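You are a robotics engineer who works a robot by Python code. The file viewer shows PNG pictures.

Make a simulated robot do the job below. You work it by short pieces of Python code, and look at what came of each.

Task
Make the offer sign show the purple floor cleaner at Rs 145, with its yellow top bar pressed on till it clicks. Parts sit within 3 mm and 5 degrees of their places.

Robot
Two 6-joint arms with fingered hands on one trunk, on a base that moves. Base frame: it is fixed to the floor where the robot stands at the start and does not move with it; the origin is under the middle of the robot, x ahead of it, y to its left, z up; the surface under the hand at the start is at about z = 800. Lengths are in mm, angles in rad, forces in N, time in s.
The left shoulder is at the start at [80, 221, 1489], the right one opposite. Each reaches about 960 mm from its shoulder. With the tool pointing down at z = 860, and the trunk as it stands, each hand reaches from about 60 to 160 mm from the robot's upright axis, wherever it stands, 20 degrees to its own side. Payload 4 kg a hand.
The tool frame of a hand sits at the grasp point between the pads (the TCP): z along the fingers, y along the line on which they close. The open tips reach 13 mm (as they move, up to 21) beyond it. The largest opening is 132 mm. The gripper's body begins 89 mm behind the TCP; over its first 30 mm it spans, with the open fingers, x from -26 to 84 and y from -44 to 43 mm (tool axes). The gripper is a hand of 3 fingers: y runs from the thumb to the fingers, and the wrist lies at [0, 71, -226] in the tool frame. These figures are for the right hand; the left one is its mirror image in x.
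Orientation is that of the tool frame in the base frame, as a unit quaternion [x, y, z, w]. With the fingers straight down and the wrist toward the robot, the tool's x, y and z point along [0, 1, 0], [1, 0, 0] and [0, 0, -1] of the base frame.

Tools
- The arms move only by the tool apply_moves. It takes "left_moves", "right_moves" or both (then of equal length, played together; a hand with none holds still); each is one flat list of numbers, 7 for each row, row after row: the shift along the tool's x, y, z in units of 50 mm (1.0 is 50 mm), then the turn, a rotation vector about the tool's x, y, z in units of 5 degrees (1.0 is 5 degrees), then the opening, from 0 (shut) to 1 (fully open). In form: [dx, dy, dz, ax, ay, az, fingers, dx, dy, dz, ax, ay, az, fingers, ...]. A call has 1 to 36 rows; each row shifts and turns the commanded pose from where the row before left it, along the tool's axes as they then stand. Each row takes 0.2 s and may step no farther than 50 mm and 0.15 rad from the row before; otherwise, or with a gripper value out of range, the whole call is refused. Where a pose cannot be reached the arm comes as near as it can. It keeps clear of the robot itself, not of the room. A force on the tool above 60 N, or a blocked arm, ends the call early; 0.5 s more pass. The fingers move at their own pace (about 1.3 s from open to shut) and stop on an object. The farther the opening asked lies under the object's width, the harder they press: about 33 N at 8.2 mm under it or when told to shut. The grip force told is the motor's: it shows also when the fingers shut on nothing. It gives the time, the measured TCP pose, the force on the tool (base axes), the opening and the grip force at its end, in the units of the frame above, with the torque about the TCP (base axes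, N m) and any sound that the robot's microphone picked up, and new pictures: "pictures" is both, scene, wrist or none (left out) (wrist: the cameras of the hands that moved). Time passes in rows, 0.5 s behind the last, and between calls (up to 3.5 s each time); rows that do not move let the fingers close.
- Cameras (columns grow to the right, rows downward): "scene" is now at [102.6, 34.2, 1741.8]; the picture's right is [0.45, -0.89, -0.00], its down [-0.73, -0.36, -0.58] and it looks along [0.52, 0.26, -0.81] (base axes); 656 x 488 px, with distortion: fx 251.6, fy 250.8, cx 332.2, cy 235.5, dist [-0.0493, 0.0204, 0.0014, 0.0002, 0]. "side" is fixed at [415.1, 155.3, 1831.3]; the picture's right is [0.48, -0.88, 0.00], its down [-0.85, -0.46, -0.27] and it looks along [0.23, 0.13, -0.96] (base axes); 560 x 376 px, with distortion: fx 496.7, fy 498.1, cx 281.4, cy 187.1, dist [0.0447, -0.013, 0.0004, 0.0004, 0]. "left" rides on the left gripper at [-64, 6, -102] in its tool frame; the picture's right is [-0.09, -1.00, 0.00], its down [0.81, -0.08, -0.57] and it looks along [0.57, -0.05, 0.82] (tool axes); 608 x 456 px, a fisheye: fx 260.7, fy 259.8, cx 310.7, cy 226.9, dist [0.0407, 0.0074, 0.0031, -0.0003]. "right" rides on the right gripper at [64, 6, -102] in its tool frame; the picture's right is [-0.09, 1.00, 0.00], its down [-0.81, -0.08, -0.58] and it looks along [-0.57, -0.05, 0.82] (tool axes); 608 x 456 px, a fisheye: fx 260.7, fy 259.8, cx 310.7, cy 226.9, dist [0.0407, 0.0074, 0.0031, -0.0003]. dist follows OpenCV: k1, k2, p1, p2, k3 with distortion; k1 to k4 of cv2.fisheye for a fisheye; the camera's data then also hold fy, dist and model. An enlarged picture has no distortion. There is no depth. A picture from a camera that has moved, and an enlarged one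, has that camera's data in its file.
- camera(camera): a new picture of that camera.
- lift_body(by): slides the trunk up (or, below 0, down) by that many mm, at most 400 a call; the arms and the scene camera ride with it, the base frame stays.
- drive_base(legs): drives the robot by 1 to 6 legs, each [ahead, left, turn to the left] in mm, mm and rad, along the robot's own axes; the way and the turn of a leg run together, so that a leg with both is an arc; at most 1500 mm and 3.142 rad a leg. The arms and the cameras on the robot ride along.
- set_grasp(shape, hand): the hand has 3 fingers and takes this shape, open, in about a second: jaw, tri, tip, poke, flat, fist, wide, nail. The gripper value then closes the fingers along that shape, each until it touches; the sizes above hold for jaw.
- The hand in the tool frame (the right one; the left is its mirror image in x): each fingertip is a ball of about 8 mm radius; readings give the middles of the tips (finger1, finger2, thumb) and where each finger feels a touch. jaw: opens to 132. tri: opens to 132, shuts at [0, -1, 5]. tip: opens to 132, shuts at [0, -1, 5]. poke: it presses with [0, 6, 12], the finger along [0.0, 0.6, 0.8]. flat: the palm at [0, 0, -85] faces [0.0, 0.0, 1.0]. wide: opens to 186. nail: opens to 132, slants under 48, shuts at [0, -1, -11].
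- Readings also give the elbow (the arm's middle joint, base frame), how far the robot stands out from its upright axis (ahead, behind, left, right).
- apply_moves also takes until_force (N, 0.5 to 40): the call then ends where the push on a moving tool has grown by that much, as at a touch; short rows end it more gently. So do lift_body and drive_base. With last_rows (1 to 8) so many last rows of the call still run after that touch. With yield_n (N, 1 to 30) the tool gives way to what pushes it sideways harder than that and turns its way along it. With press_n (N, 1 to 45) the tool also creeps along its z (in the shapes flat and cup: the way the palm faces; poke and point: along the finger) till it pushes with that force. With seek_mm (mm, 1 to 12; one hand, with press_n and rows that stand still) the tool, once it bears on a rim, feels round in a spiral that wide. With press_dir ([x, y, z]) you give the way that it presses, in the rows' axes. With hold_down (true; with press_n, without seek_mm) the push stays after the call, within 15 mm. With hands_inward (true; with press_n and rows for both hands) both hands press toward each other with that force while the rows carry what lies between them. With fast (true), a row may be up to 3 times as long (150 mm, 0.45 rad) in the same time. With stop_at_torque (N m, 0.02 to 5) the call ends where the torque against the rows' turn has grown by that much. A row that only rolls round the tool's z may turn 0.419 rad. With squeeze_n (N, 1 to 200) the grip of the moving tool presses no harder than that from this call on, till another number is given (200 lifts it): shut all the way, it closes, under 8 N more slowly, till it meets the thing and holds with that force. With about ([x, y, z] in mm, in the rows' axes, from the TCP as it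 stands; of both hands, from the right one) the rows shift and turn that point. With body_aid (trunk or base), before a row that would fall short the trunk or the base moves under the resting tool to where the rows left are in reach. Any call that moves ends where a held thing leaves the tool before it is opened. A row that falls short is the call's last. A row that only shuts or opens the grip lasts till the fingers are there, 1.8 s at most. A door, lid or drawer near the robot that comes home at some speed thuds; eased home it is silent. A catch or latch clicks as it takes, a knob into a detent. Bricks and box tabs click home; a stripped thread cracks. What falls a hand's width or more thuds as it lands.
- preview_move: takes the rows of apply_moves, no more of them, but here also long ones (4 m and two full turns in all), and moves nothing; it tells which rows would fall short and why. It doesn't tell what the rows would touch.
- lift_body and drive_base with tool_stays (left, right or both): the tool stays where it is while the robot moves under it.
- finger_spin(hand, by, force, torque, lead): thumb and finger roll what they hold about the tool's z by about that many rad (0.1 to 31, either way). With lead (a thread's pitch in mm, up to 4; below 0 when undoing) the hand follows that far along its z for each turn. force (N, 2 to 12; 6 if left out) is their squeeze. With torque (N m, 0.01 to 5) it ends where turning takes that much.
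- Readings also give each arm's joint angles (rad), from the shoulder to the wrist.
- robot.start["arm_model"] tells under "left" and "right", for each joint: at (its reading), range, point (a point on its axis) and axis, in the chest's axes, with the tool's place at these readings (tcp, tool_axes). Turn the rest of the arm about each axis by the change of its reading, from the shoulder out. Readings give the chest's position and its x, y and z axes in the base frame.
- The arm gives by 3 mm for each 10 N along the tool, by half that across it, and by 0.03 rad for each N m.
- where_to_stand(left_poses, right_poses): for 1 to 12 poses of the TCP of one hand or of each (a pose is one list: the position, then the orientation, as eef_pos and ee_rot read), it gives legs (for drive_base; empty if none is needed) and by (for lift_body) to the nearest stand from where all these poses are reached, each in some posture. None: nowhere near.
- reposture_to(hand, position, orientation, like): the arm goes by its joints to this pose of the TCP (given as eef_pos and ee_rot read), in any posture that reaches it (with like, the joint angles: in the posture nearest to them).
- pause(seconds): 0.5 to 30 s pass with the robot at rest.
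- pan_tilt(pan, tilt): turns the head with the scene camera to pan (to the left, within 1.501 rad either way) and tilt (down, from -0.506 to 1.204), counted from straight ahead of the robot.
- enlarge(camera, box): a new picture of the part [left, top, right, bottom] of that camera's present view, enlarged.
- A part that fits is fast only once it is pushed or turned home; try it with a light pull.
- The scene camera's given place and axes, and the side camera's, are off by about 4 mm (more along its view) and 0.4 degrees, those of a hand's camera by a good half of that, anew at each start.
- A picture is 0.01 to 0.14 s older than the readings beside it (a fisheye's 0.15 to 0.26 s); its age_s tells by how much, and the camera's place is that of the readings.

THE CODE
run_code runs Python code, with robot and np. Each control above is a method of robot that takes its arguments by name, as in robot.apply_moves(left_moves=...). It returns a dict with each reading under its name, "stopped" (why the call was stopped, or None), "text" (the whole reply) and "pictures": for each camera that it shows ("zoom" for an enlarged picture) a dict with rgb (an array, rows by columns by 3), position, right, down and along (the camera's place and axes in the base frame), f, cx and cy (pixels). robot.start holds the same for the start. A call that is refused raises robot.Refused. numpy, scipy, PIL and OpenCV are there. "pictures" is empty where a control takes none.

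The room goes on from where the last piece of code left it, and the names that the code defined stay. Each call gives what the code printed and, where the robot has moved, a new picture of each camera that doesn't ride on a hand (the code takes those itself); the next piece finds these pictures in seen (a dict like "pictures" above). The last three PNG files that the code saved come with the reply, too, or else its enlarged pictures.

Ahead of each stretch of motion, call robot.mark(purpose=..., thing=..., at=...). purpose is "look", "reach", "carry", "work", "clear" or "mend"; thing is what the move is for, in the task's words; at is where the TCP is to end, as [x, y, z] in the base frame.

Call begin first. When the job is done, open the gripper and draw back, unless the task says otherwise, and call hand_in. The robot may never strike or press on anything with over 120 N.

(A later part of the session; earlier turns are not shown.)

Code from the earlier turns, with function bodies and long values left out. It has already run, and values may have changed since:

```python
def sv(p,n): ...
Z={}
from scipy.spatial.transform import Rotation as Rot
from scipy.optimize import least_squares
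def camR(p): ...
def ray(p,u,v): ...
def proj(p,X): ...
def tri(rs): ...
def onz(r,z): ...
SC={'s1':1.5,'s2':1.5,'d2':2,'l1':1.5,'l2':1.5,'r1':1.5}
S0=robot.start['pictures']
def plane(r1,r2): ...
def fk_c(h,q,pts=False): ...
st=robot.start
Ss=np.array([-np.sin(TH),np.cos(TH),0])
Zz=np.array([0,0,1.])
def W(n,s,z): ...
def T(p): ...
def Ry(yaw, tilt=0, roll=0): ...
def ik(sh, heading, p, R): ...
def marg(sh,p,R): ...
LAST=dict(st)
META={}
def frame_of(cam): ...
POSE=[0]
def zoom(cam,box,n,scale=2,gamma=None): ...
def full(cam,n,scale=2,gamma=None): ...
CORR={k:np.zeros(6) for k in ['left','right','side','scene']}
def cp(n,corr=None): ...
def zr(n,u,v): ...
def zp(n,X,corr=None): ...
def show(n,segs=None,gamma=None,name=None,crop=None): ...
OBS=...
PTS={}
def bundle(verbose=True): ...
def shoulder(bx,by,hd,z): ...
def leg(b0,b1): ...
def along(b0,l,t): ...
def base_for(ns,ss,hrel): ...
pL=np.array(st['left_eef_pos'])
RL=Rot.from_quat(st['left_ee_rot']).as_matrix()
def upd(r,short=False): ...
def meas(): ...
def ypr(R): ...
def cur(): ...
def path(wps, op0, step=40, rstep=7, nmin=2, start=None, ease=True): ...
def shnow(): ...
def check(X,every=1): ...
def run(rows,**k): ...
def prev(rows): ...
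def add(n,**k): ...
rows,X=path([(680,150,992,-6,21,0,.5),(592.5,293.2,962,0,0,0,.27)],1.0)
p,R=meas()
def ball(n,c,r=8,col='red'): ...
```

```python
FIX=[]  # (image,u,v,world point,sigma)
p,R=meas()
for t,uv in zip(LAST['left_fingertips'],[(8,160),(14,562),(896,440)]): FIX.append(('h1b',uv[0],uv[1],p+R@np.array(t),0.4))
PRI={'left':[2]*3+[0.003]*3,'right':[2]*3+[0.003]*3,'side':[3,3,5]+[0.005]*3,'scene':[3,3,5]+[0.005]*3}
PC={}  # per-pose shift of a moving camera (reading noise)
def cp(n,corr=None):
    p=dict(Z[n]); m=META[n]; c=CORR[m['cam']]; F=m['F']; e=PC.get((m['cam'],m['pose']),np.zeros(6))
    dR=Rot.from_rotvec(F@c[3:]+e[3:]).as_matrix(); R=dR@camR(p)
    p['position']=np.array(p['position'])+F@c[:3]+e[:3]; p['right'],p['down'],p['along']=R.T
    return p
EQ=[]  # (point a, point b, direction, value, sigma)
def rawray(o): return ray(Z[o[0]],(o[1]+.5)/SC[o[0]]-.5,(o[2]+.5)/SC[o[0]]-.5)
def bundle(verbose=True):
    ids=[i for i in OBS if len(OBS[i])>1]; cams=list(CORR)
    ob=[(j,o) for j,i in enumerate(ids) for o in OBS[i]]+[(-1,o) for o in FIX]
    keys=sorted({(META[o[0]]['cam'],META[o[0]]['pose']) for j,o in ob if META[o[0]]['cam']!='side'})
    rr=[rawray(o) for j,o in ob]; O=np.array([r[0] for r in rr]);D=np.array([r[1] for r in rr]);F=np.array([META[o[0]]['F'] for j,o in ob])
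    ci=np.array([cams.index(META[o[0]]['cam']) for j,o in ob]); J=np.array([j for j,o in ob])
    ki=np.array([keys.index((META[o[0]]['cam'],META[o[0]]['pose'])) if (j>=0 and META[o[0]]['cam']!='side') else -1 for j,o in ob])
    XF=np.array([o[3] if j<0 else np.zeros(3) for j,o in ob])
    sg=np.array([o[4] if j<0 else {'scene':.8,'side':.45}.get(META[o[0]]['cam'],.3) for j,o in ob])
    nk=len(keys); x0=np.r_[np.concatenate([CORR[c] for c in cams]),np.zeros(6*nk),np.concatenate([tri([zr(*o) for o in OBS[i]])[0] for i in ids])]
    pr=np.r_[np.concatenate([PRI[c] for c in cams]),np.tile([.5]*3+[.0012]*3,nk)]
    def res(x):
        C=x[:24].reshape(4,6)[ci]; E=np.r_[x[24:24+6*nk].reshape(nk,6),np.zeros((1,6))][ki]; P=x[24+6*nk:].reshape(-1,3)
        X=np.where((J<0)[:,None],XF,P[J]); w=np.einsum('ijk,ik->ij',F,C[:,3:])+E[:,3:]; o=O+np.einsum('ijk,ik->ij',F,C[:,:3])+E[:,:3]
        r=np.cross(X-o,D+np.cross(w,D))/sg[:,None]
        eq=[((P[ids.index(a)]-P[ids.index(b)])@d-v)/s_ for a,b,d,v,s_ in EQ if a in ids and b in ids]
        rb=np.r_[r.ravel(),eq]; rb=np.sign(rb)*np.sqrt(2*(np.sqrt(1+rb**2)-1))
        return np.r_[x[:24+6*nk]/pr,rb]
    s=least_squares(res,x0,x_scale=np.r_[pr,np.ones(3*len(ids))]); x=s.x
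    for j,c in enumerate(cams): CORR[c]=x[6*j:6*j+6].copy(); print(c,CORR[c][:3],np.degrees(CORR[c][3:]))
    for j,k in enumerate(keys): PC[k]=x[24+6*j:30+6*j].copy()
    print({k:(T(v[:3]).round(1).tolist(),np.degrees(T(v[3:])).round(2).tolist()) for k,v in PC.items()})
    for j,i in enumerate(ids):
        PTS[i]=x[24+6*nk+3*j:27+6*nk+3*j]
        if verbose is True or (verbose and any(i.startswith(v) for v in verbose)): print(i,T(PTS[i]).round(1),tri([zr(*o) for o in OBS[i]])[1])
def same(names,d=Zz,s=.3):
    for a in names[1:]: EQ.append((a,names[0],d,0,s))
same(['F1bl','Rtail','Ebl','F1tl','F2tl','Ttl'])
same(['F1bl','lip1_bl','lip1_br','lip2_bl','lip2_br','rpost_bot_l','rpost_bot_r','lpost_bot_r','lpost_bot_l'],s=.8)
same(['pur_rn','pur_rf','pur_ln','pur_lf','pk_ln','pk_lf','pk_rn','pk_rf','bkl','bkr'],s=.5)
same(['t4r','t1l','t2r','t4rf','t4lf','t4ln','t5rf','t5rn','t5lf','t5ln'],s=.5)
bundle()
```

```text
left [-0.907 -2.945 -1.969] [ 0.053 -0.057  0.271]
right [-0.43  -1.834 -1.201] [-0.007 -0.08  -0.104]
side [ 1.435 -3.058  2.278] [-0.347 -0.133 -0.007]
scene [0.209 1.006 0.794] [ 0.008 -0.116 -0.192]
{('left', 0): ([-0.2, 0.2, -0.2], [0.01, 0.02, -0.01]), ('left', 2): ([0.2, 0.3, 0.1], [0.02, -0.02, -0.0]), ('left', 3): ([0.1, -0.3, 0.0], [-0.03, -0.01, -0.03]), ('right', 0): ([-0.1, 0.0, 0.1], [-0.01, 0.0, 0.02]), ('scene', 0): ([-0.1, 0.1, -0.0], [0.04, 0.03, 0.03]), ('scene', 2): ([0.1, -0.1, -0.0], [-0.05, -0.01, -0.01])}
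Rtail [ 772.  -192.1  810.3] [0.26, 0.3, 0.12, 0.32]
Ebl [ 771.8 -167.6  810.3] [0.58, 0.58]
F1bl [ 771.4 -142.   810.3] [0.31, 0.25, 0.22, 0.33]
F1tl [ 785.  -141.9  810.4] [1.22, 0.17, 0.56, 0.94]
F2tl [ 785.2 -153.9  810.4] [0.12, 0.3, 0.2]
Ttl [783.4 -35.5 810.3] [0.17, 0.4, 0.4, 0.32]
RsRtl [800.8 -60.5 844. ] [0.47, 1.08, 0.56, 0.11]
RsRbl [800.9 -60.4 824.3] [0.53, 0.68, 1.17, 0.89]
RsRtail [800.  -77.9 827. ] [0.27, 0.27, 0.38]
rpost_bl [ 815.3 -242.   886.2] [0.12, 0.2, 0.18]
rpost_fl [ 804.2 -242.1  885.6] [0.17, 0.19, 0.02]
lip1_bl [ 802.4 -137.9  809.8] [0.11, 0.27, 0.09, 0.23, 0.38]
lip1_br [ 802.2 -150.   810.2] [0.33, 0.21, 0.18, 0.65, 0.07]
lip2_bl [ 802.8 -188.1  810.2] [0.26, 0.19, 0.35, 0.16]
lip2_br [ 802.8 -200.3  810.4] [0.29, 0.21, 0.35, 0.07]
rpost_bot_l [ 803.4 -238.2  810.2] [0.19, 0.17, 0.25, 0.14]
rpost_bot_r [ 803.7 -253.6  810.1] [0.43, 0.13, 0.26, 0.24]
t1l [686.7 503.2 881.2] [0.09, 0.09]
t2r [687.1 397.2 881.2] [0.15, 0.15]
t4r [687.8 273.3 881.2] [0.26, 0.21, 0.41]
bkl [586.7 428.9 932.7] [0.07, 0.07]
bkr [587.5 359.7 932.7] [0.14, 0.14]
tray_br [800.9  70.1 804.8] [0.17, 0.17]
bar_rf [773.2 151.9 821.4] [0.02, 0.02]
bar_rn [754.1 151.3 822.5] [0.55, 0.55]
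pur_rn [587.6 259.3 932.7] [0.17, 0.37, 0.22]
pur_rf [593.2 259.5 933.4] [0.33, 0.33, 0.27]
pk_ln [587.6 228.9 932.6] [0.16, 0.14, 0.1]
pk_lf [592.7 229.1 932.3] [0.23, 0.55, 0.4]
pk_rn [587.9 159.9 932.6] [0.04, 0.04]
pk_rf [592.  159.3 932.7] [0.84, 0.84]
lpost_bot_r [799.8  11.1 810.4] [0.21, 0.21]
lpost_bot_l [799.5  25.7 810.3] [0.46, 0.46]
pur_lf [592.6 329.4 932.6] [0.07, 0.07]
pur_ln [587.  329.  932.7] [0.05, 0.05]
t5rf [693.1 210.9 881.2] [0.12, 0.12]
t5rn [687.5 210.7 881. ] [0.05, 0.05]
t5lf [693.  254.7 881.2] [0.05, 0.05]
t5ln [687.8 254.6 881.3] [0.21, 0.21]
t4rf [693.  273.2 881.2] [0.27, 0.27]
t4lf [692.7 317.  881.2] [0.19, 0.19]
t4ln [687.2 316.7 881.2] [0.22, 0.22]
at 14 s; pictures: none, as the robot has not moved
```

```python
def edge(lines):
    Pl=[plane(zr(n,*a),zr(n,*b)) for n,a,b in lines]
    out=[]
    for s_ in (-100,-200):
        A=np.array([p[0] for p in Pl]+[Ss*10]);b=np.array([p[1] for p in Pl]+[s_*10]); out.append(T(np.linalg.lstsq(A,b,rcond=None)[0]).round(1))
    return out
print('back top rear edge',edge([('ra',(727,20),(612,800)),('lc',(250,0),(440,1216)),('da',(0,108),(850,257))]))
print('back top front edge',edge([('ra',(693,40),(598,790)),('lc',(278,10),(425,940)),('da',(0,122),(850,267))]))
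print('back bottom edge',edge([('ra',(349,30),(314,760)),('lc',(606,0),(724,1020)),('da',(0,234),(700,353))]))
for uv,n in [((349,30),'ra'),((314,760),'ra'),((606,0),'lc'),((724,1020),'lc'),((620,0),'la'),((695,640),'la')]: print(n,T(onz(zr(n,*uv),810.3)))
def tt(*o): X,e=tri([zr(*a) for a in o]); return T(X).round(1),e
print('lip1 top front left',tt(('lc',476,300),('rb',333,606),('da',210,219)))
print('lip1 top front right',tt(('lc',449,46),('rb',322,703),('da',284,231)))
print('lip1 top back right',tt(('lc',428,55),('rb',334,694),('da',288,222)))
print('rib1 top front left',tt(('lc',417,221),('rb',355,626),('da',241,206)))
print('rib1 top back left',tt(('lc',352,262),('rb',389,606),('da',243,172)))
print('rib1 top front right',tt(('lc',408,143),('rb',353,655),('da',266,209)))
```

```text
back top rear edge [array([ 813.2, -100. ,  862.9]), array([ 814.4, -200. ,  862.9])]
back top front edge [array([ 812.6, -100. ,  858.8]), array([ 813.2, -200. ,  861.5])]
back bottom edge [array([ 809.8, -100. ,  812.1]), array([ 811.8, -200. ,  811.2])]
ra [ 811.63  -152.884  810.3  ]
ra [ 812.913 -236.519  810.3  ]
lc [ 811.718 -168.775  810.3  ]
lc [ 811.098 -105.267  810.3  ]
la [809.801 -42.393 810.3  ]
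la [809.133  10.447 810.3  ]
lip1 top front left (array([ 802.9, -137.9,  857.9]), [0.22, 0.09, 0.25])
lip1 top front right (array([ 802.9, -150.1,  857.9]), [0.17, 0.1, 0.1])
lip1 top back right (array([ 804.1, -149.9,  858.9]), [0.32, 0.27, 0.49])
rib1 top front left (array([ 805.3, -142.2,  860.1]), [0.26, 0.03, 0.27])
rib1 top back left (array([ 811.1, -141.9,  859.5]), [0.13, 0.13, 0.14])
rib1 top front right (array([ 805.4, -145.9,  860.3]), [0.24, 0.15, 0.37])
at 14 s; pictures: none, as the robot has not moved
```

```python
rows,X=path([(590.1,294.3,926.5,0.2,0,0,.2)],.27,step=12)
print(len(rows)); r=run(rows); print(cur(),LAST['left_fingertips'])
```

```text
3
stopped: None | t 15.6 | TCP nsz [591.5 293.4 926.7] | F nsz [-0.3 -0.9  0.3] tq [-0.01 -0.01  0.03] | gap 26.6 grip 0.0
  axes nsz x [-0.004  1.     0.   ] y [ 1.     0.004 -0.003] z [-0.003  0.    -1.   ] q [1.693, 0.562, 0.0, 0.791, -0.618, -1.684, -1.073] chest [320.3, -265.6, 1563.0]
   left joints allow a turn about the tool's z of [1.745, -0.698]
[591.524 293.421 926.7     0.256  -0.16    0.025] [[-12.1, 20.9, 4.6], [12.2, 21.4, 5.2], [0.1, -23.3, 3.3]]
at 16 s; pictures: scene, side
```

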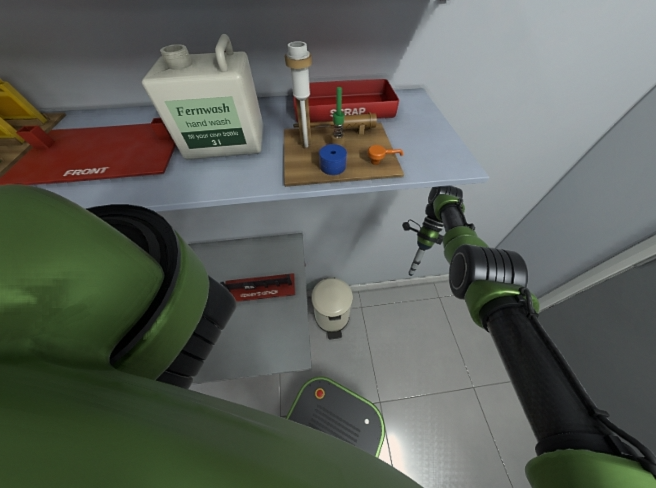

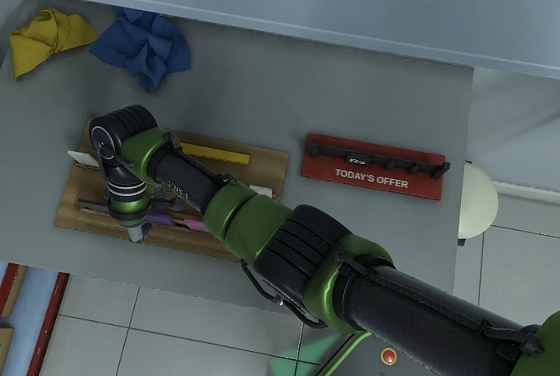

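```python
r=upd(robot.pause(seconds=0.5)); print(cur(),LAST['left_fingertips'])
zoom('left',[235,140,395,300],'h2',2,gamma=.7)
p,R=meas()
def tipsegs(n):
    p,R=meas(); return sum([ball(n,p+R@np.array(t)) for t in LAST['left_fingertips']],[])
def poly(P,col='yellow'): return [(P[i],P[(i+1)%len(P)],col) for i in range(len(P))]
show('h2',tipsegs('h2')+poly([PTS[k] for k in ['pur_rn','pur_rf','pur_lf','pur_ln']]),gamma=.7)
print(R.T@(Z['h2']['position']-p), META['h1']['Rt'].T@(Z['h1']['position']-META['h1']['tcp']), RL.T@(S0['left']['position']-pL))
```

```text
stopped: None | t 16.1 | TCP nsz [591.5 293.5 926.7] | F nsz [0.9 0.5 0. ] tq [-0.    0.02 -0.02] | gap 26.6 grip 0.2
  axes nsz x [-0.004  1.     0.   ] y [ 1.     0.004 -0.003] z [-0.003  0.    -1.   ] q [1.693, 0.562, 0.0, 0.791, -0.618, -1.684, -1.073] chest [320.4, -265.6, 1563.0]
   left_mean force [0.04, -0.1, 0.28]
   right_mean force [0.35, -0.13, 0.4]
[591.458 293.547 926.7     0.256  -0.16    0.025] [[-12.1, 20.9, 4.6], [12.2, 21.4, 5.2], [0.1, -23.3, 3.3]]
[ -65.976    6.055 -102.146] [ -64.046    7.753 -101.576] [ -64.       6.109 -100.825]
at 16 s; pictures: scene, side, h2.png
```

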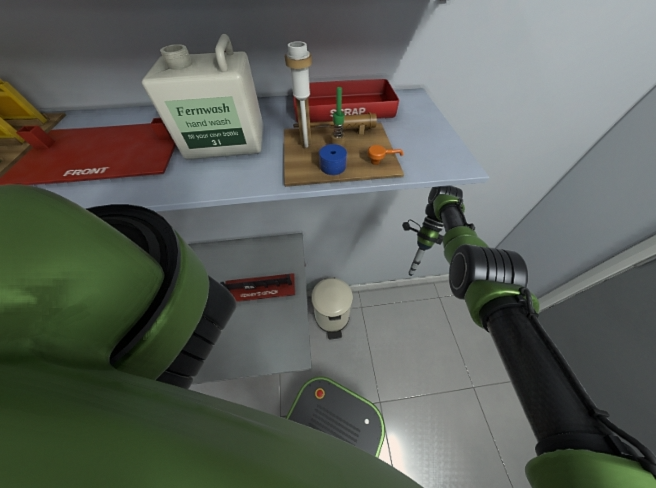

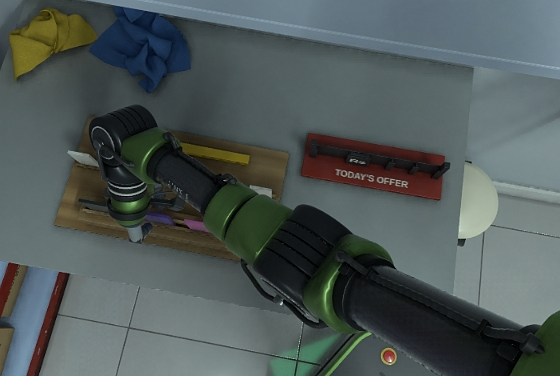

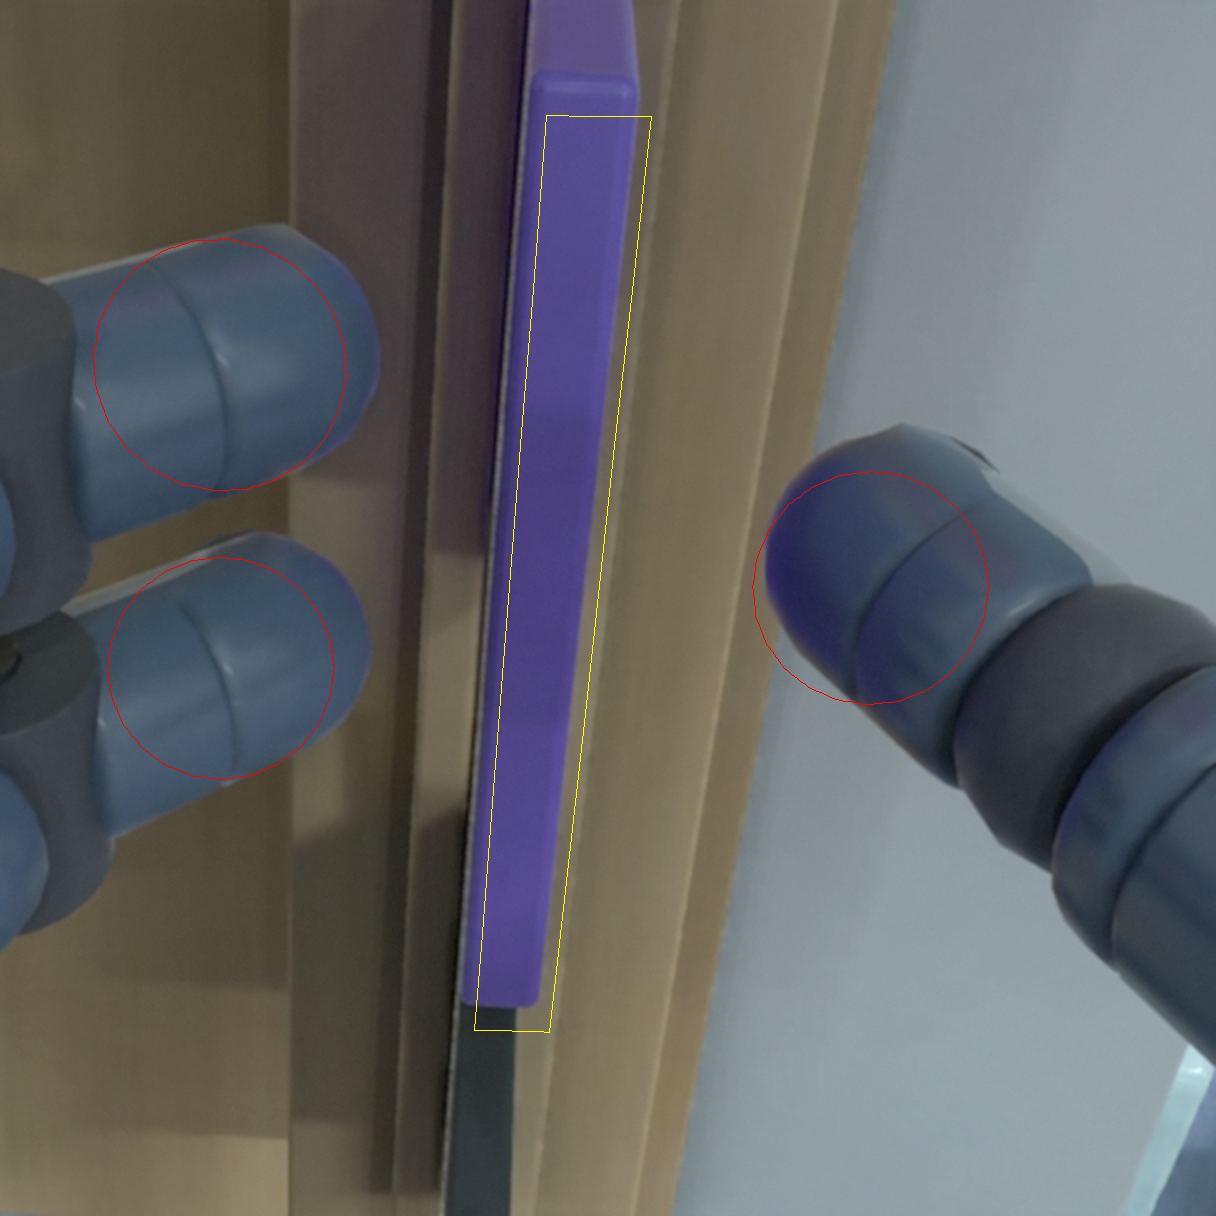

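```python
pc=robot.camera(camera='left')['pictures']['left']
p,R=meas()
Ms=[RL.T@camR(S0['left']),META['h1']['Rt'].T@camR(Z['h1']),R.T@camR(pc)]
Rr=Rot.from_quat(st['right_ee_rot']).as_matrix(); Mr=Rr.T@camR(S0['right']); print(Mr)
for M in Ms: print(M.T.round(4).tolist())
print(Rr.T@(S0['right']['position']-st['right_eef_pos']))
def fkw():
    p,R=fk_c('left',LAST['left_joint angles']); CR=np.array(LAST['chest axes']).T; return np.array(LAST['chest position'])+CR@p,CR@R
p2,R2=fkw(); print(T(p2),ypr(R2))
print(pc['position'],Z['h2']['position'])
```

```text
[[-0.093 -0.815 -0.573]
 [ 0.996 -0.075 -0.055]
 [ 0.002 -0.575  0.818]]
[[-0.0937, -0.9956, -0.0014], [0.8145, -0.0759, -0.5752], [0.5726, -0.055, 0.818]]
[[-0.0931, -0.9957, -0.0029], [0.8142, -0.0745, -0.5757], [0.573, -0.0559, 0.8176]]
[[-0.0942, -0.9956, 0.001], [0.8143, -0.0776, -0.5752], [0.5727, -0.0534, 0.818]]
[  63.5    5.2 -101.5]
[586.791 294.02  928.304] [0.311 0.066 0.009]
[ 504.4  393.8 1028.8] [ 504.4  393.8 1028.8]
at 16 s; pictures: none, as the robot has not moved
```

```python
M0=np.array([[-0.0935,-0.9956,-0.001],[0.8144,-0.0757,-0.5753],[0.5727,-0.055,0.818]]).T
U,_,Vt=np.linalg.svd(M0);M0=U@Vt; C0=np.array([-64,6,-101.6])
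READ={0:(pL,RL),2:(META['l4']['tcp'],META['l4']['Rt']),3:(META['h1']['tcp'],META['h1']['Rt']),META['h2']['pose']:meas()}
PAR={0:camR(S0['left']),2:META['l4']['Rt']@M0,3:camR(Z['h1']),META['h2']['pose']:camR(pc)}
for n,m in META.items():
    if m['cam']=='left': m['F']=PAR[m['pose']]@M0.T
def frame_of(cam):
    if cam=='left':
        k=POSE[0]
        if k not in PAR: PAR[k]=camR(robot.camera(camera='left')['pictures']['left']); READ[k]=meas()
        return PAR[k]@M0.T
    if cam=='right': return Rot.from_quat(LAST['right_ee_rot']).as_matrix()
    if cam=='side': return np.eye(3)
    return camR(robot.camera(camera='scene')['pictures']['scene'])
def toolraw(n):
    F=META[n]['F']; return np.array(Z[n]['position'])-F@C0,F
def tool(n):
    # best estimate of the true tool pose for left-camera picture n
    F=META[n]['F']; e=PC.get(('left',META[n]['pose']),np.zeros(6)); R=Rot.from_rotvec(e[3:]).as_matrix()@F
    return np.array(Z[n]['position'])+e[:3]-R@C0,R
def fix(n,uvs,tips,s=.6):
    p,R=toolraw(n)
    for t,uv in zip(tips,uvs): FIX.append((n,uv[0],uv[1],p+R@np.array(t),s))
FIX.clear()
fix('h2',[(254,355),(260,647),(883,548)],[[-12,20.9,4.8],[12,20.9,4.8],[0,-21.8,3.8]])
fix('h1b',[(8,160),(14,562),(896,440)],[[-12,21.6,4.8],[12,21.6,4.8],[0,-22.5,3.8]],1.0)
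add('h2',pur_rf=(533,75),pur_rn=(638,80),pur_lf=(461,1005),pur_ln=(537,1008))
def bundle(verbose=True):
    ids=[i for i in OBS if len(OBS[i])>1]; cams=list(CORR)
    ob=[(j,o) for j,i in enumerate(ids) for o in OBS[i]]+[(-1,o) for o in FIX]
    keys=sorted({(META[o[0]]['cam'],META[o[0]]['pose']) for j,o in ob if META[o[0]]['cam']!='side'})
    rr=[rawray(o) for j,o in ob]; O=np.array([r[0] for r in rr]);D=np.array([r[1] for r in rr]);F=np.array([META[o[0]]['F'] for j,o in ob])
    ci=np.array([cams.index(META[o[0]]['cam']) for j,o in ob]); J=np.array([j for j,o in ob])
    ki=np.array([keys.index((META[o[0]]['cam'],META[o[0]]['pose'])) if (j>=0 and META[o[0]]['cam']!='side') else -1 for j,o in ob])
    XF=np.array([o[3] if j<0 else np.zeros(3) for j,o in ob])
    sg=np.array([o[4] if j<0 else {'scene':.8,'side':.45}.get(META[o[0]]['cam'],.25) for j,o in ob])
    nk=len(keys); x0=np.r_[np.concatenate([CORR[c] for c in cams]),np.zeros(6*nk),np.concatenate([tri([zr(*o) for o in OBS[i]])[0] for i in ids])]
    pr=[np.concatenate([PRI[c] for c in cams])]; mu=[np.zeros(24)]
    for c,k in keys:
        if c=='left':
            n=[a for a in META if META[a]['cam']=='left' and META[a]['pose']==k][0]; pt,Rt=READ[k]
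            mu.append(.5*np.r_[pt+Rt@C0-Z[n]['position'],Rot.from_matrix(Rt@META[n]['F'].T).as_rotvec()]); pr.append([.6]*3+[.001]*3)
        else: mu.append(np.zeros(6)); pr.append([.9]*3+[.0015]*3)
    pr=np.concatenate(pr);mu=np.concatenate(mu)
    eqs=[(ids.index(a),ids.index(b),d,v,s_) for a,b,d,v,s_ in EQ if a in ids and b in ids]
    ea=np.array([e[0] for e in eqs]);eb=np.array([e[1] for e in eqs]);ed=np.array([e[2] for e in eqs]);ev=np.array([e[3] for e in eqs]);es=np.array([e[4] for e in eqs])
    def res(x):
        C=x[:24].reshape(4,6)[ci]; E=np.r_[x[24:24+6*nk].reshape(nk,6),np.zeros((1,6))][ki]; P=x[24+6*nk:].reshape(-1,3)
        X=np.where((J<0)[:,None],XF,P[J]); w=np.einsum('ijk,ik->ij',F,C[:,3:])+E[:,3:]; o=O+np.einsum('ijk,ik->ij',F,C[:,:3])+E[:,:3]
        r=np.cross(X-o,D+np.cross(w,D))/sg[:,None]
        rb=np.r_[r.ravel(),(((P[ea]-P[eb])*ed).sum(1)-ev)/es]; rb=np.sign(rb)*np.sqrt(2*(np.sqrt(1+rb**2)-1))
        return np.r_[(x[:24+6*nk]-mu)/pr,rb]
    s=least_squares(res,x0,x_scale=np.r_[pr,np.ones(3*len(ids))]); x=s.x
    for j,c in enumerate(cams): CORR[c]=x[6*j:6*j+6].copy(); print(c,CORR[c][:3],np.degrees(CORR[c][3:]))
    for j,k in enumerate(keys): PC[k]=x[24+6*j:30+6*j].copy()
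    for j,i in enumerate(ids):
        PTS[i]=x[24+6*nk+3*j:27+6*nk+3*j]
        if verbose is True or (verbose and any(i.startswith(v) for v in verbose)): print(i,T(PTS[i]).round(1),tri([zr(*o) for o in OBS[i]])[1])
bundle(['pur','t5','lip','lpost','rpost'])
for n in ['h1','h2']:
    p,R=tool(n); print(n,T(p),ypr(R))
cc=np.mean([PTS[k] for k in ['pur_rn','pur_rf','pur_lf','pur_ln']],0); print(T(cc),R.T@(cc-p))
```

```text
left [-0.468 -1.108 -1.591] [-0.012 -0.077  0.265]
right [-0.303 -0.463 -1.548] [-0.061 -0.066 -0.096]
side [ 2.049 -3.203  2.734] [-0.318 -0.198 -0.034]
scene [0.402 0.65  0.814] [ 0.079 -0.106 -0.198]
rpost_bl [ 816.9 -242.4  887. ] [0.12, 0.19, 0.17]
rpost_fl [ 805.8 -242.5  886.3] [0.17, 0.18, 0.02]
lip1_bl [ 804.2 -138.2  810.3] [0.09, 0.28, 0.08, 0.2, 0.38]
lip1_br [ 804.  -150.4  810.7] [0.31, 0.21, 0.18, 0.64, 0.07]
lip2_bl [ 804.5 -188.4  810.8] [0.25, 0.19, 0.33, 0.15]
lip2_br [ 804.5 -200.8  811. ] [0.28, 0.22, 0.34, 0.06]
rpost_bot_l [ 805.2 -238.7  810.8] [0.2, 0.19, 0.23, 0.13]
rpost_bot_r [ 805.5 -254.   810.7] [0.41, 0.13, 0.25, 0.27]
pur_rn [589.6 259.5 931.8] [0.15, 0.33, 0.23, 0.03]
pur_rf [595.2 259.5 932.7] [0.36, 0.31, 0.24, 0.1]
lpost_bot_r [801.5  10.8 810.9] [0.22, 0.22]
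lpost_bot_l [801.2  25.5 810.9] [0.48, 0.48]
pur_lf [594.8 329.6 931.6] [0.07, 0.1, 0.13]
pur_ln [589.1 329.3 931.7] [0.08, 0.05, 0.09]
t5rf [695.3 210.9 880.6] [0.08, 0.08]
t5rn [689.7 210.8 880.4] [0.09, 0.09]
t5lf [695.2 254.7 880.7] [0.03, 0.03]
t5ln [690.1 254.7 880.7] [0.23, 0.23]
h1 [591.406 295.697 959.837] [-0.117  0.106 -0.204]
h2 [590.828 293.039 927.467] [ 0.29  -0.109  0.043]
[592.175 294.471 931.95 ] [ 1.428  1.346 -4.485]
at 16 s; pictures: none, as the robot has not moved
```

```python
CMD=np.array([590.8,293.2,927.2,0.25,-0.1,0.03]); OP=[.2]
def go(wps,show_=False,step=40,rstep=7,nmin=2,hold=0,dry=False,ease=True,**k):
    global CMD
    rows,X=path(wps,OP[0],step=step,rstep=rstep,nmin=nmin,start=CMD,ease=ease)
    if hold: rows=np.r_[rows,np.tile(np.r_[np.zeros(6),rows[-1,6]],(hold,1))]
    if show_ or dry: check(X,show_ or 2)
    if dry:
        print(len(rows),'rows'); prev(rows[:36]); return rows
    for i in range(0,len(rows),36):
        r=run(rows[i:i+36],**k)
        if r['stopped']: break
    if r['stopped']: CMD=cur(); CMD[3]+=360*round((X[-1,3]-CMD[3])/360)
    else: CMD=X[-1,:6].copy()
    OP[0]=float(X[-1,6]); print('  cmd',CMD.round(1),'read',cur().round(1)); return r
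def grip(v,**k):
    OP[0]=v; return run([[0,0,0,0,0,0,v]],**k)
rows,X=path([(592.5,294.5,926.7,0.2,0,0,.14)],.2,nmin=1,start=CMD)
rows=np.r_[rows,[[0,0,0,0,0,0,0]]]
r=run(rows,squeeze_n=15); CMD=X[-1,:6].copy(); OP[0]=0
print(r['text'])
zoom('left',[235,110,395,290],'h3',1.5,gamma=.7)
```

```text
stopped: None | t 18.3 | TCP nsz [592.5 293.5 927.9] | F nsz [0.9 0.  0.1] tq [-0.02  0.02 -0.01] | gap 3.6 grip 14.8
  axes nsz x [-0.004  1.     0.   ] y [ 1.     0.004 -0.003] z [-0.003  0.    -1.   ] q [1.691, 0.569, 0.0, 0.78, -0.616, -1.682, -1.07] chest [320.4, -265.6, 1563.0]
   left_touch [[-11.8, 3.2, 4.8], [12.3, 3.0, 5.2], [0.0, -2.9, 3.0]]
   left joints allow a turn about the tool's z of [1.745, -0.698]
time_s: 18.3
left_eef_pos: [479.6, 455.2, 927.9]
left_ee_rot: [0.592, 0.806, -0.001, -0.001]
left_ft_force: [0.9, 0.3, 0.1]
left_ft_torque: [-0.02, 0.01, -0.01]
left_finger_gap: 3.6
left_finger_force: 14.8
left_shape: jaw
left_fingertips: [[-12.2, 8.4, 4.9], [12.2, 7.7, 4.4], [0.5, -8.6, 2.7]]
left_touch: [[-11.8, 3.2, 4.8], [12.3, 3.0, 5.2], [0.0, -2.9, 3.0]]
left_joint angles: [1.691, 0.569, 0.0, 0.78, -0.616, -1.682, -1.07]
left_elbow: [495.4, 152.5, 1265.9]
right_eef_pos: [932.9, -470.5, 1059.6]
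right_ee_rot: [0.799, 0.602, -0.002, -0.001]
right_ft_force: [0.6, 0.1, 1.0]
right_ft_torque: [-0.01, 0.01, -0.02]
right_finger_gap: 131.9
right_finger_force: 0.1
right_shape: jaw
right_fingertips: [[12.3, 73.5, 5.1], [-11.9, 73.8, 5.1], [-0.1, -74.7, 4.0]]
right_joint angles: [-0.297, 1.044, 0.0, 0.279, 0.208, -1.991, 0.316]
right_elbow: [675.5, -494.2, 1407.0]
left joints allow a turn about the tool's z of: [1.745, -0.698]
trunk travel left (down, up): [-815.0, 25.0]
robot x, y, heading: [317.6, -268.5, -0.28]
stands out: [781.0, 290.0, 830.0, 307.0]
chest position: [320.4, -265.6, 1563.0]
chest axes: [[0.9609, -0.2769, -0.0021], [0.2769, 0.9609, -0.0021], [0.0026, 0.0014, 1.0]]
head pan, tilt: [0.466, 0.944]
at 18 s; pictures: scene, side, h3.png
```

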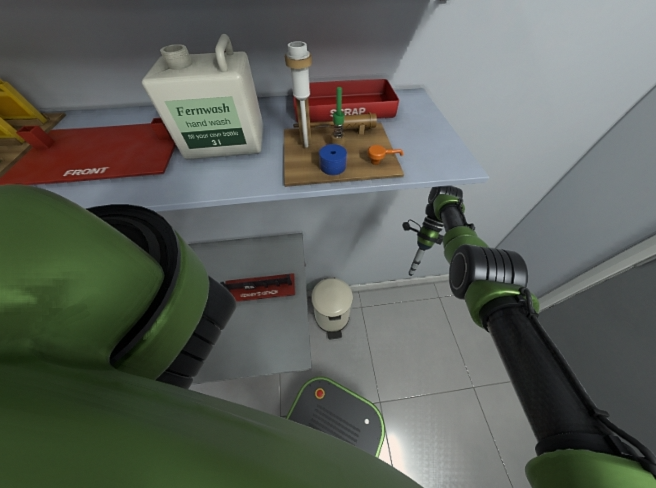

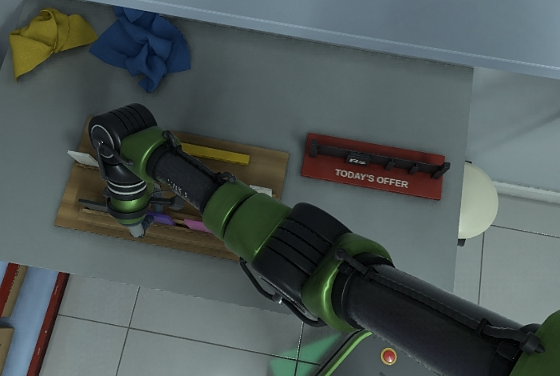

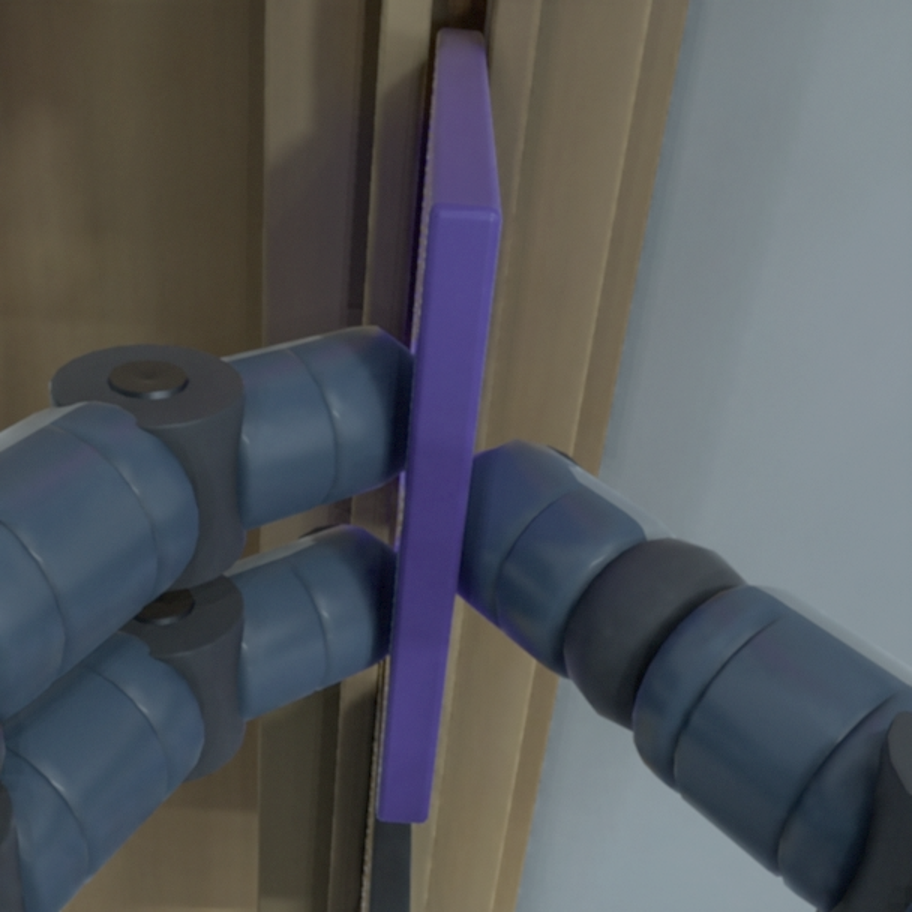

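```python
WP=[(592.5,294.5,958,0.2,0,0,0),(612,288,1002,10,6,0,0),(675,228,1016,52,21,0,0),(755,105,1000,118,10,0,0),(807.7,-21.3,964,180.9,0,0,0)]
rows=go(WP,dry=True,step=30,rstep=7.5)
```

```text
[592. 294. 927.   0.   0.   0.] [ 1.69  0.59  0.74 -0.62 -1.67 -1.06] 25
[594. 294. 967.   1.   0.   0.] [ 1.69  0.54  0.94 -0.62 -1.8  -1.15] 48
[ 620.  284. 1005.   15.    8.    0.] [ 1.7   0.5   1.14 -0.45 -1.98 -0.98] 76
[ 642.  265. 1012.   29.   15.    0.] [ 1.69  0.43  1.28 -0.28 -2.06 -0.7 ] 101
[ 663.  242. 1016.   43.   20.    0.] [ 1.65  0.34  1.42 -0.12 -2.1  -0.36] 128
[ 683.  218. 1016.   58.   21.    0.] [ 1.59  0.3   1.48  0.   -2.12  0.  ] 140
[ 703.  192. 1014.   73.   19.    0.] [ 1.52  0.29  1.49  0.14 -2.13  0.38] 142
[ 722.  163. 1010.   88.   16.    0.] [ 1.47  0.29  1.48  0.29 -2.1   0.75] 140
[ 739.  134. 1005.  103.   13.    0.] [ 1.43  0.28  1.48  0.43 -2.02  1.09] 141
[ 755.  104. 1000.  118.   10.    0.] [ 1.39  0.25  1.51  0.53 -1.89  1.39] 147
[770.  75. 994. 133.   7.   0.] [ 1.35  0.19  1.56  0.58 -1.73  1.66] 157
[783.  45. 986. 149.   5.   0.] [ 1.29  0.13  1.61  0.58 -1.54  1.92] 170
[795.  14. 976. 164.   3.   0.] [ 1.22  0.06  1.67  0.52 -1.33  2.19] 183
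[805. -14. 966. 178.   1.   0.] [ 1.13 -0.01  1.71  0.41 -1.14  2.48] 193
27 rows
left hand would fall short: row 5, 6, 7, 8, 9, 10, 11, 12, 13, 14, 15, 16, 17, 18, 19, 20, 21, 22, 23, 24, 25 (row 5: joint 5 at its end (1 is at the shoulder); short by 8.0 mm and 0.07 rad; another posture of the arm reaches the last pose; with body_aid the robot looks for a place from which the rows are in reach)
left fingertips at the last pose, as now bent (base frame): [[768.0, 225.0, 960.0], [775.0, 203.0, 960.0], [788.0, 219.0, 962.0]]
at 18 s; pictures: scene, side
```

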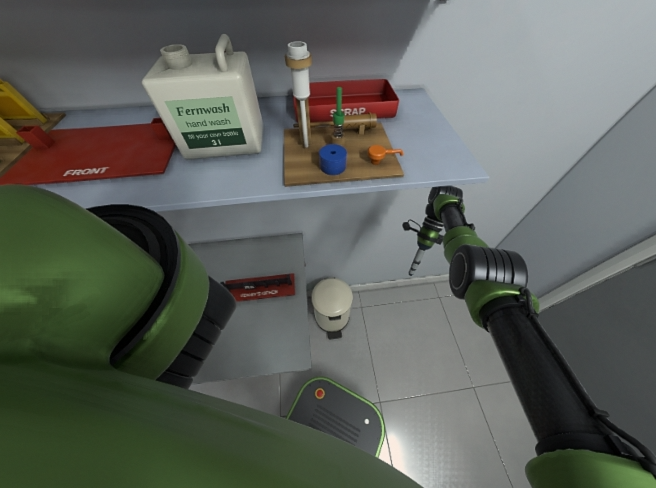

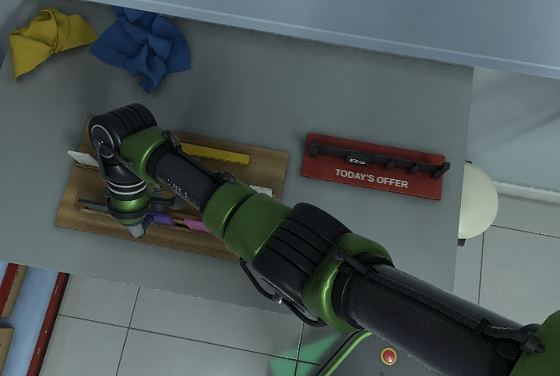

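```python
WP1=[(592.5,294.5,955,0.2,0,0,0),(635,294,976,8,3,0,0),(700,290,980,32,11,0,0),(758,255,980,72,13,0,0)]
rows=go(WP1,dry=True,step=30,rstep=7.5)
WP2=[(792,150,980,115,7,0,0),(807.7,-21.3,964,180.9,0,0,0)]
rows2,X=path(WP2,0,step=30,rstep=7.5,start=WP1[-1][:6]); check(X,2); print(len(rows2)); prev(np.r_[rows,rows2][:36])
```

```text
[592. 294. 927.   0.   0.   0.] [ 1.69  0.59  0.74 -0.62 -1.67 -1.06] 25
[596. 294. 961.   1.   0.   0.] [ 1.69  0.55  0.91 -0.62 -1.78 -1.13] 43
[650. 294. 977.  12.   5.   0.] [ 1.64  0.63  0.83 -0.47 -1.87 -0.9 ] 34
[688. 291. 980.  26.  10.   0.] [ 1.62  0.66  0.8  -0.3  -1.9  -0.62] 31
[716. 286. 980.  41.  12.   0.] [ 1.59  0.69  0.74 -0.15 -1.91 -0.32] 26
[739. 275. 980.  55.  13.   0.] [ 1.56  0.69  0.74 -0.01 -1.92 -0.02] 25
[755. 259. 980.  69.  13.   0.] [ 1.53  0.66  0.8   0.12 -1.92  0.26] 30
13 rows
every row is in reach
left fingertips at the last pose, as now bent (base frame): [[663.0, 474.0, 979.0], [639.0, 475.0, 979.0], [650.0, 457.0, 977.0]]
[758. 255. 980.  72.  13.   0.] [ 1.52  0.65  0.81  0.15 -1.92  0.33] 32
[768. 230. 980.  82.  11.   0.] [ 1.5   0.61  0.88  0.26 -1.93  0.56] 40
[782. 191. 980.  98.   9.   0.] [ 1.46  0.54  1.01  0.42 -1.9   0.91] 56
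[792. 152. 980. 114.   7.   0.] [ 1.42  0.44  1.16  0.54 -1.82  1.23] 80
[798. 111. 979. 130.   5.   0.] [ 1.38  0.33  1.32  0.61 -1.69  1.54] 108
[803.  70. 976. 146.   3.   0.] [ 1.32  0.21  1.47  0.62 -1.52  1.83] 138
[806.  28. 971. 162.   2.   0.] [ 1.24  0.1   1.6   0.56 -1.32  2.14] 167
[808. -12. 965. 177.   0.   0.] [ 1.14 -0.    1.7   0.41 -1.13  2.47] 190
15
every row is in reach
left fingertips at the last pose, as now bent (base frame): [[768.0, 225.0, 960.0], [775.0, 202.0, 960.0], [788.0, 219.0, 962.0]]
at 18 s; pictures: scene, side
```

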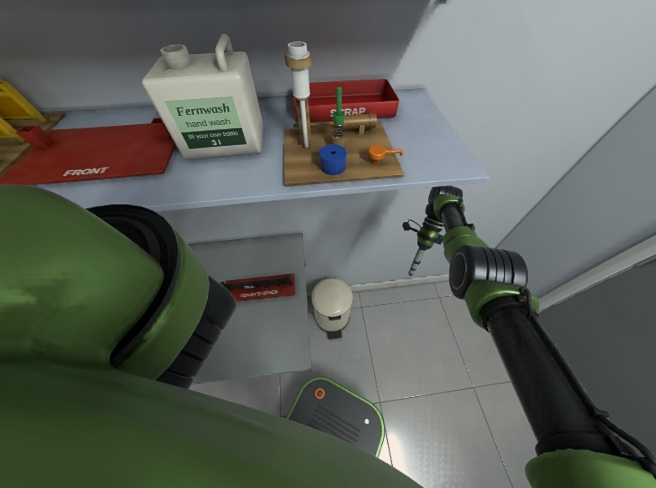

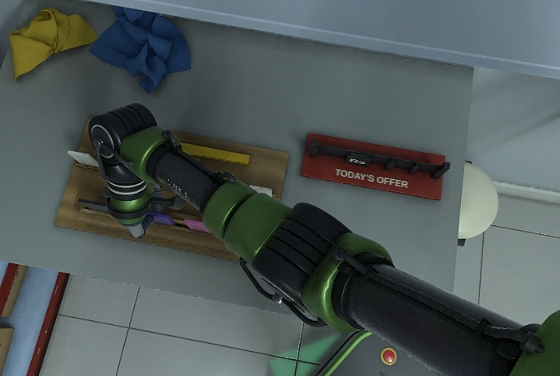

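```python
robot.mark(purpose='carry',thing='purple floor cleaner card',at=W(807.7,-21.3,881).tolist())
r=go(WP1,step=30,rstep=7.5)
full('left','h4',2,gamma=.8)
```

```text
stopped: None | t 21.6 | TCP nsz [758.1 255.3 981. ] | F nsz [-0.3 -0.1 -0.8] tq [-0.03 -0.01  0.01] | gap 3.0 grip 14.3
  axes nsz x [-0.951  0.31   0.002] y [0.302 0.926 0.224] z [ 0.068  0.214 -0.974] q [1.522, 0.639, 0.0, 0.853, 0.152, -1.937, 0.337] chest [322.8, -264.5, 1562.7]
   left_touch [[-11.0, 3.2, 5.3], [11.9, 2.6, 4.2], [0.2, -2.9, 4.0]]
   left joints allow a turn about the tool's z of [3.316, -2.618]
  cmd [758. 255. 980.  72.  13.   0.] read [758.1 255.3 981.   71.9  13.    0.1]
at 22 s; pictures: scene, side, h4.png
```

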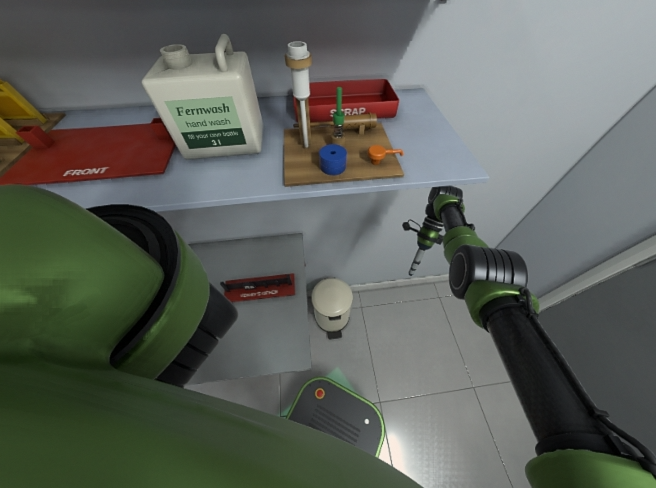

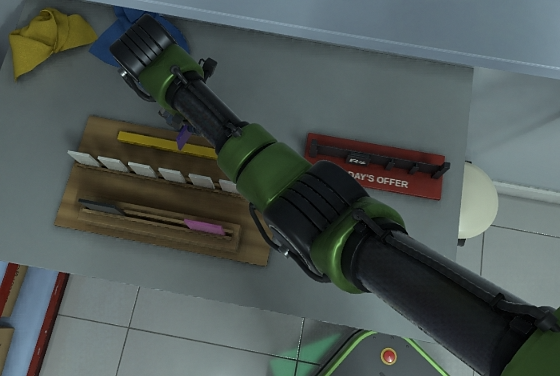

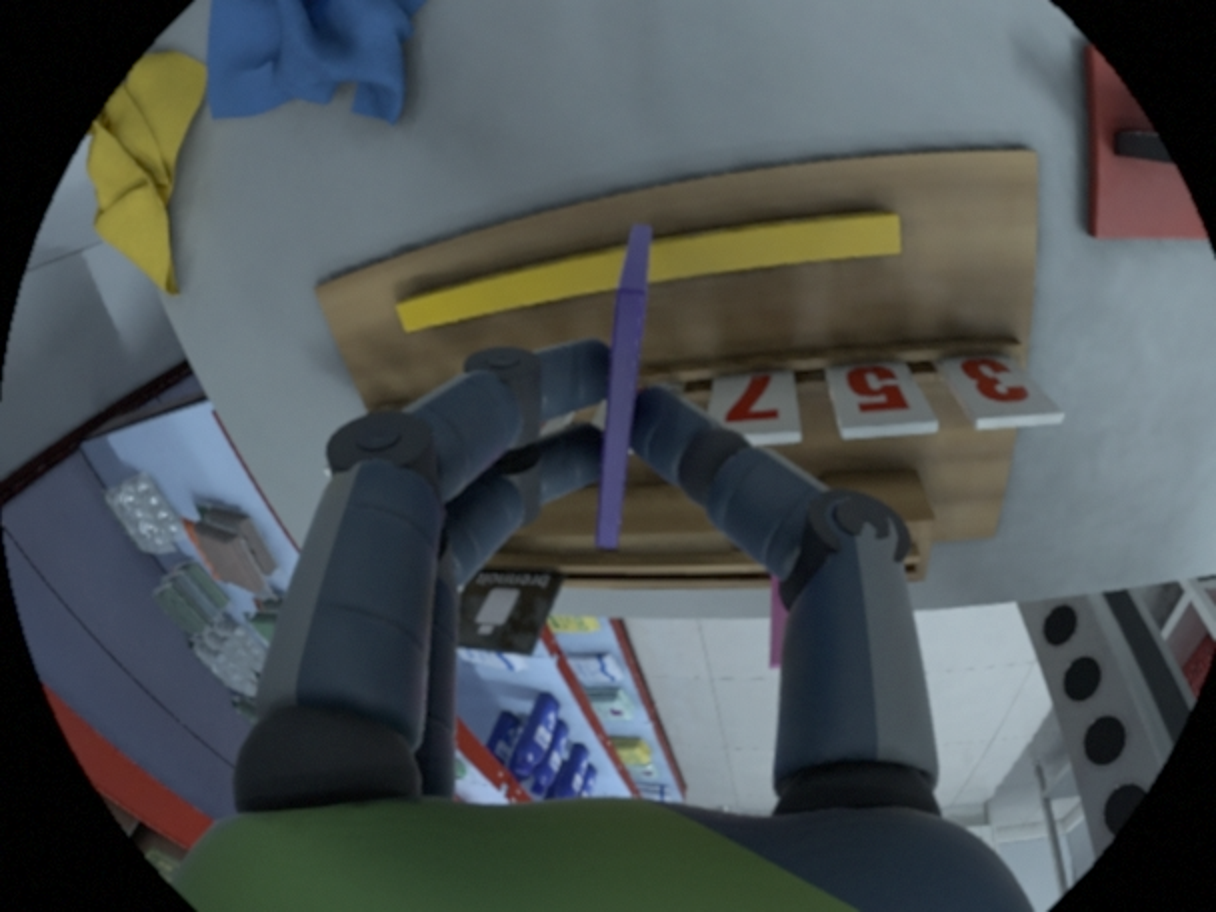

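```python
zoom('left',[345,160,545,240],'h4a',2)
zoom('left',[265,100,365,290],'h4b',1.5,gamma=.8)
# predicted view of the tile faces along the rest of the carry
tiles=[W(695,481-62*i+0.5,845) for i in range(7)]
def simcam(x):
    R=Ry(*x[3:6]); p=dict(Z['h4']); Rc=R@M0; p['position']=W(*x[:3])+R@C0; p['right'],p['down'],p['along']=Rc.T; return p
for x in X[1:11]: print(x[:6].round(0),(proj(simcam(x),tiles)[:4]*2).round(0).tolist())
```

```text
[762. 246. 980.  76.  12.   0.] [[346.0, 423.0], [416.0, 419.0], [502.0, 415.0], [605.0, 411.0]]
[768. 230. 980.  82.  11.   0.] [[304.0, 397.0], [373.0, 400.0], [457.0, 404.0], [557.0, 410.0]]
[776. 211. 980.  90.  10.   0.] [[255.0, 360.0], [322.0, 370.0], [404.0, 383.0], [500.0, 399.0]]
[782. 191. 980.  98.   9.   0.] [[209.0, 313.0], [274.0, 331.0], [352.0, 353.0], [444.0, 379.0]]
[788. 172. 980. 106.   8.   0.] [[165.0, 257.0], [227.0, 282.0], [302.0, 311.0], [389.0, 347.0]]
[792. 152. 980. 114.   7.   0.] [[127.0, 188.0], [186.0, 220.0], [257.0, 258.0], [339.0, 303.0]]
[795. 131. 980. 122.   6.   0.] [[97.0, 107.0], [152.0, 147.0], [218.0, 194.0], [294.0, 248.0]]
[798. 111. 979. 130.   5.   0.] [[77.0, 16.0], [128.0, 63.0], [187.0, 119.0], [257.0, 182.0]]
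[800.  91. 977. 138.   4.   0.] [[72.0, -87.0], [116.0, -32.0], [168.0, 32.0], [229.0, 106.0]]
[803.  70. 976. 146.   3.   0.] [[86.0, -201.0], [122.0, -138.0], [164.0, -65.0], [214.0, 18.0]]
at 22 s; pictures: h4a.png, h4b.png
```

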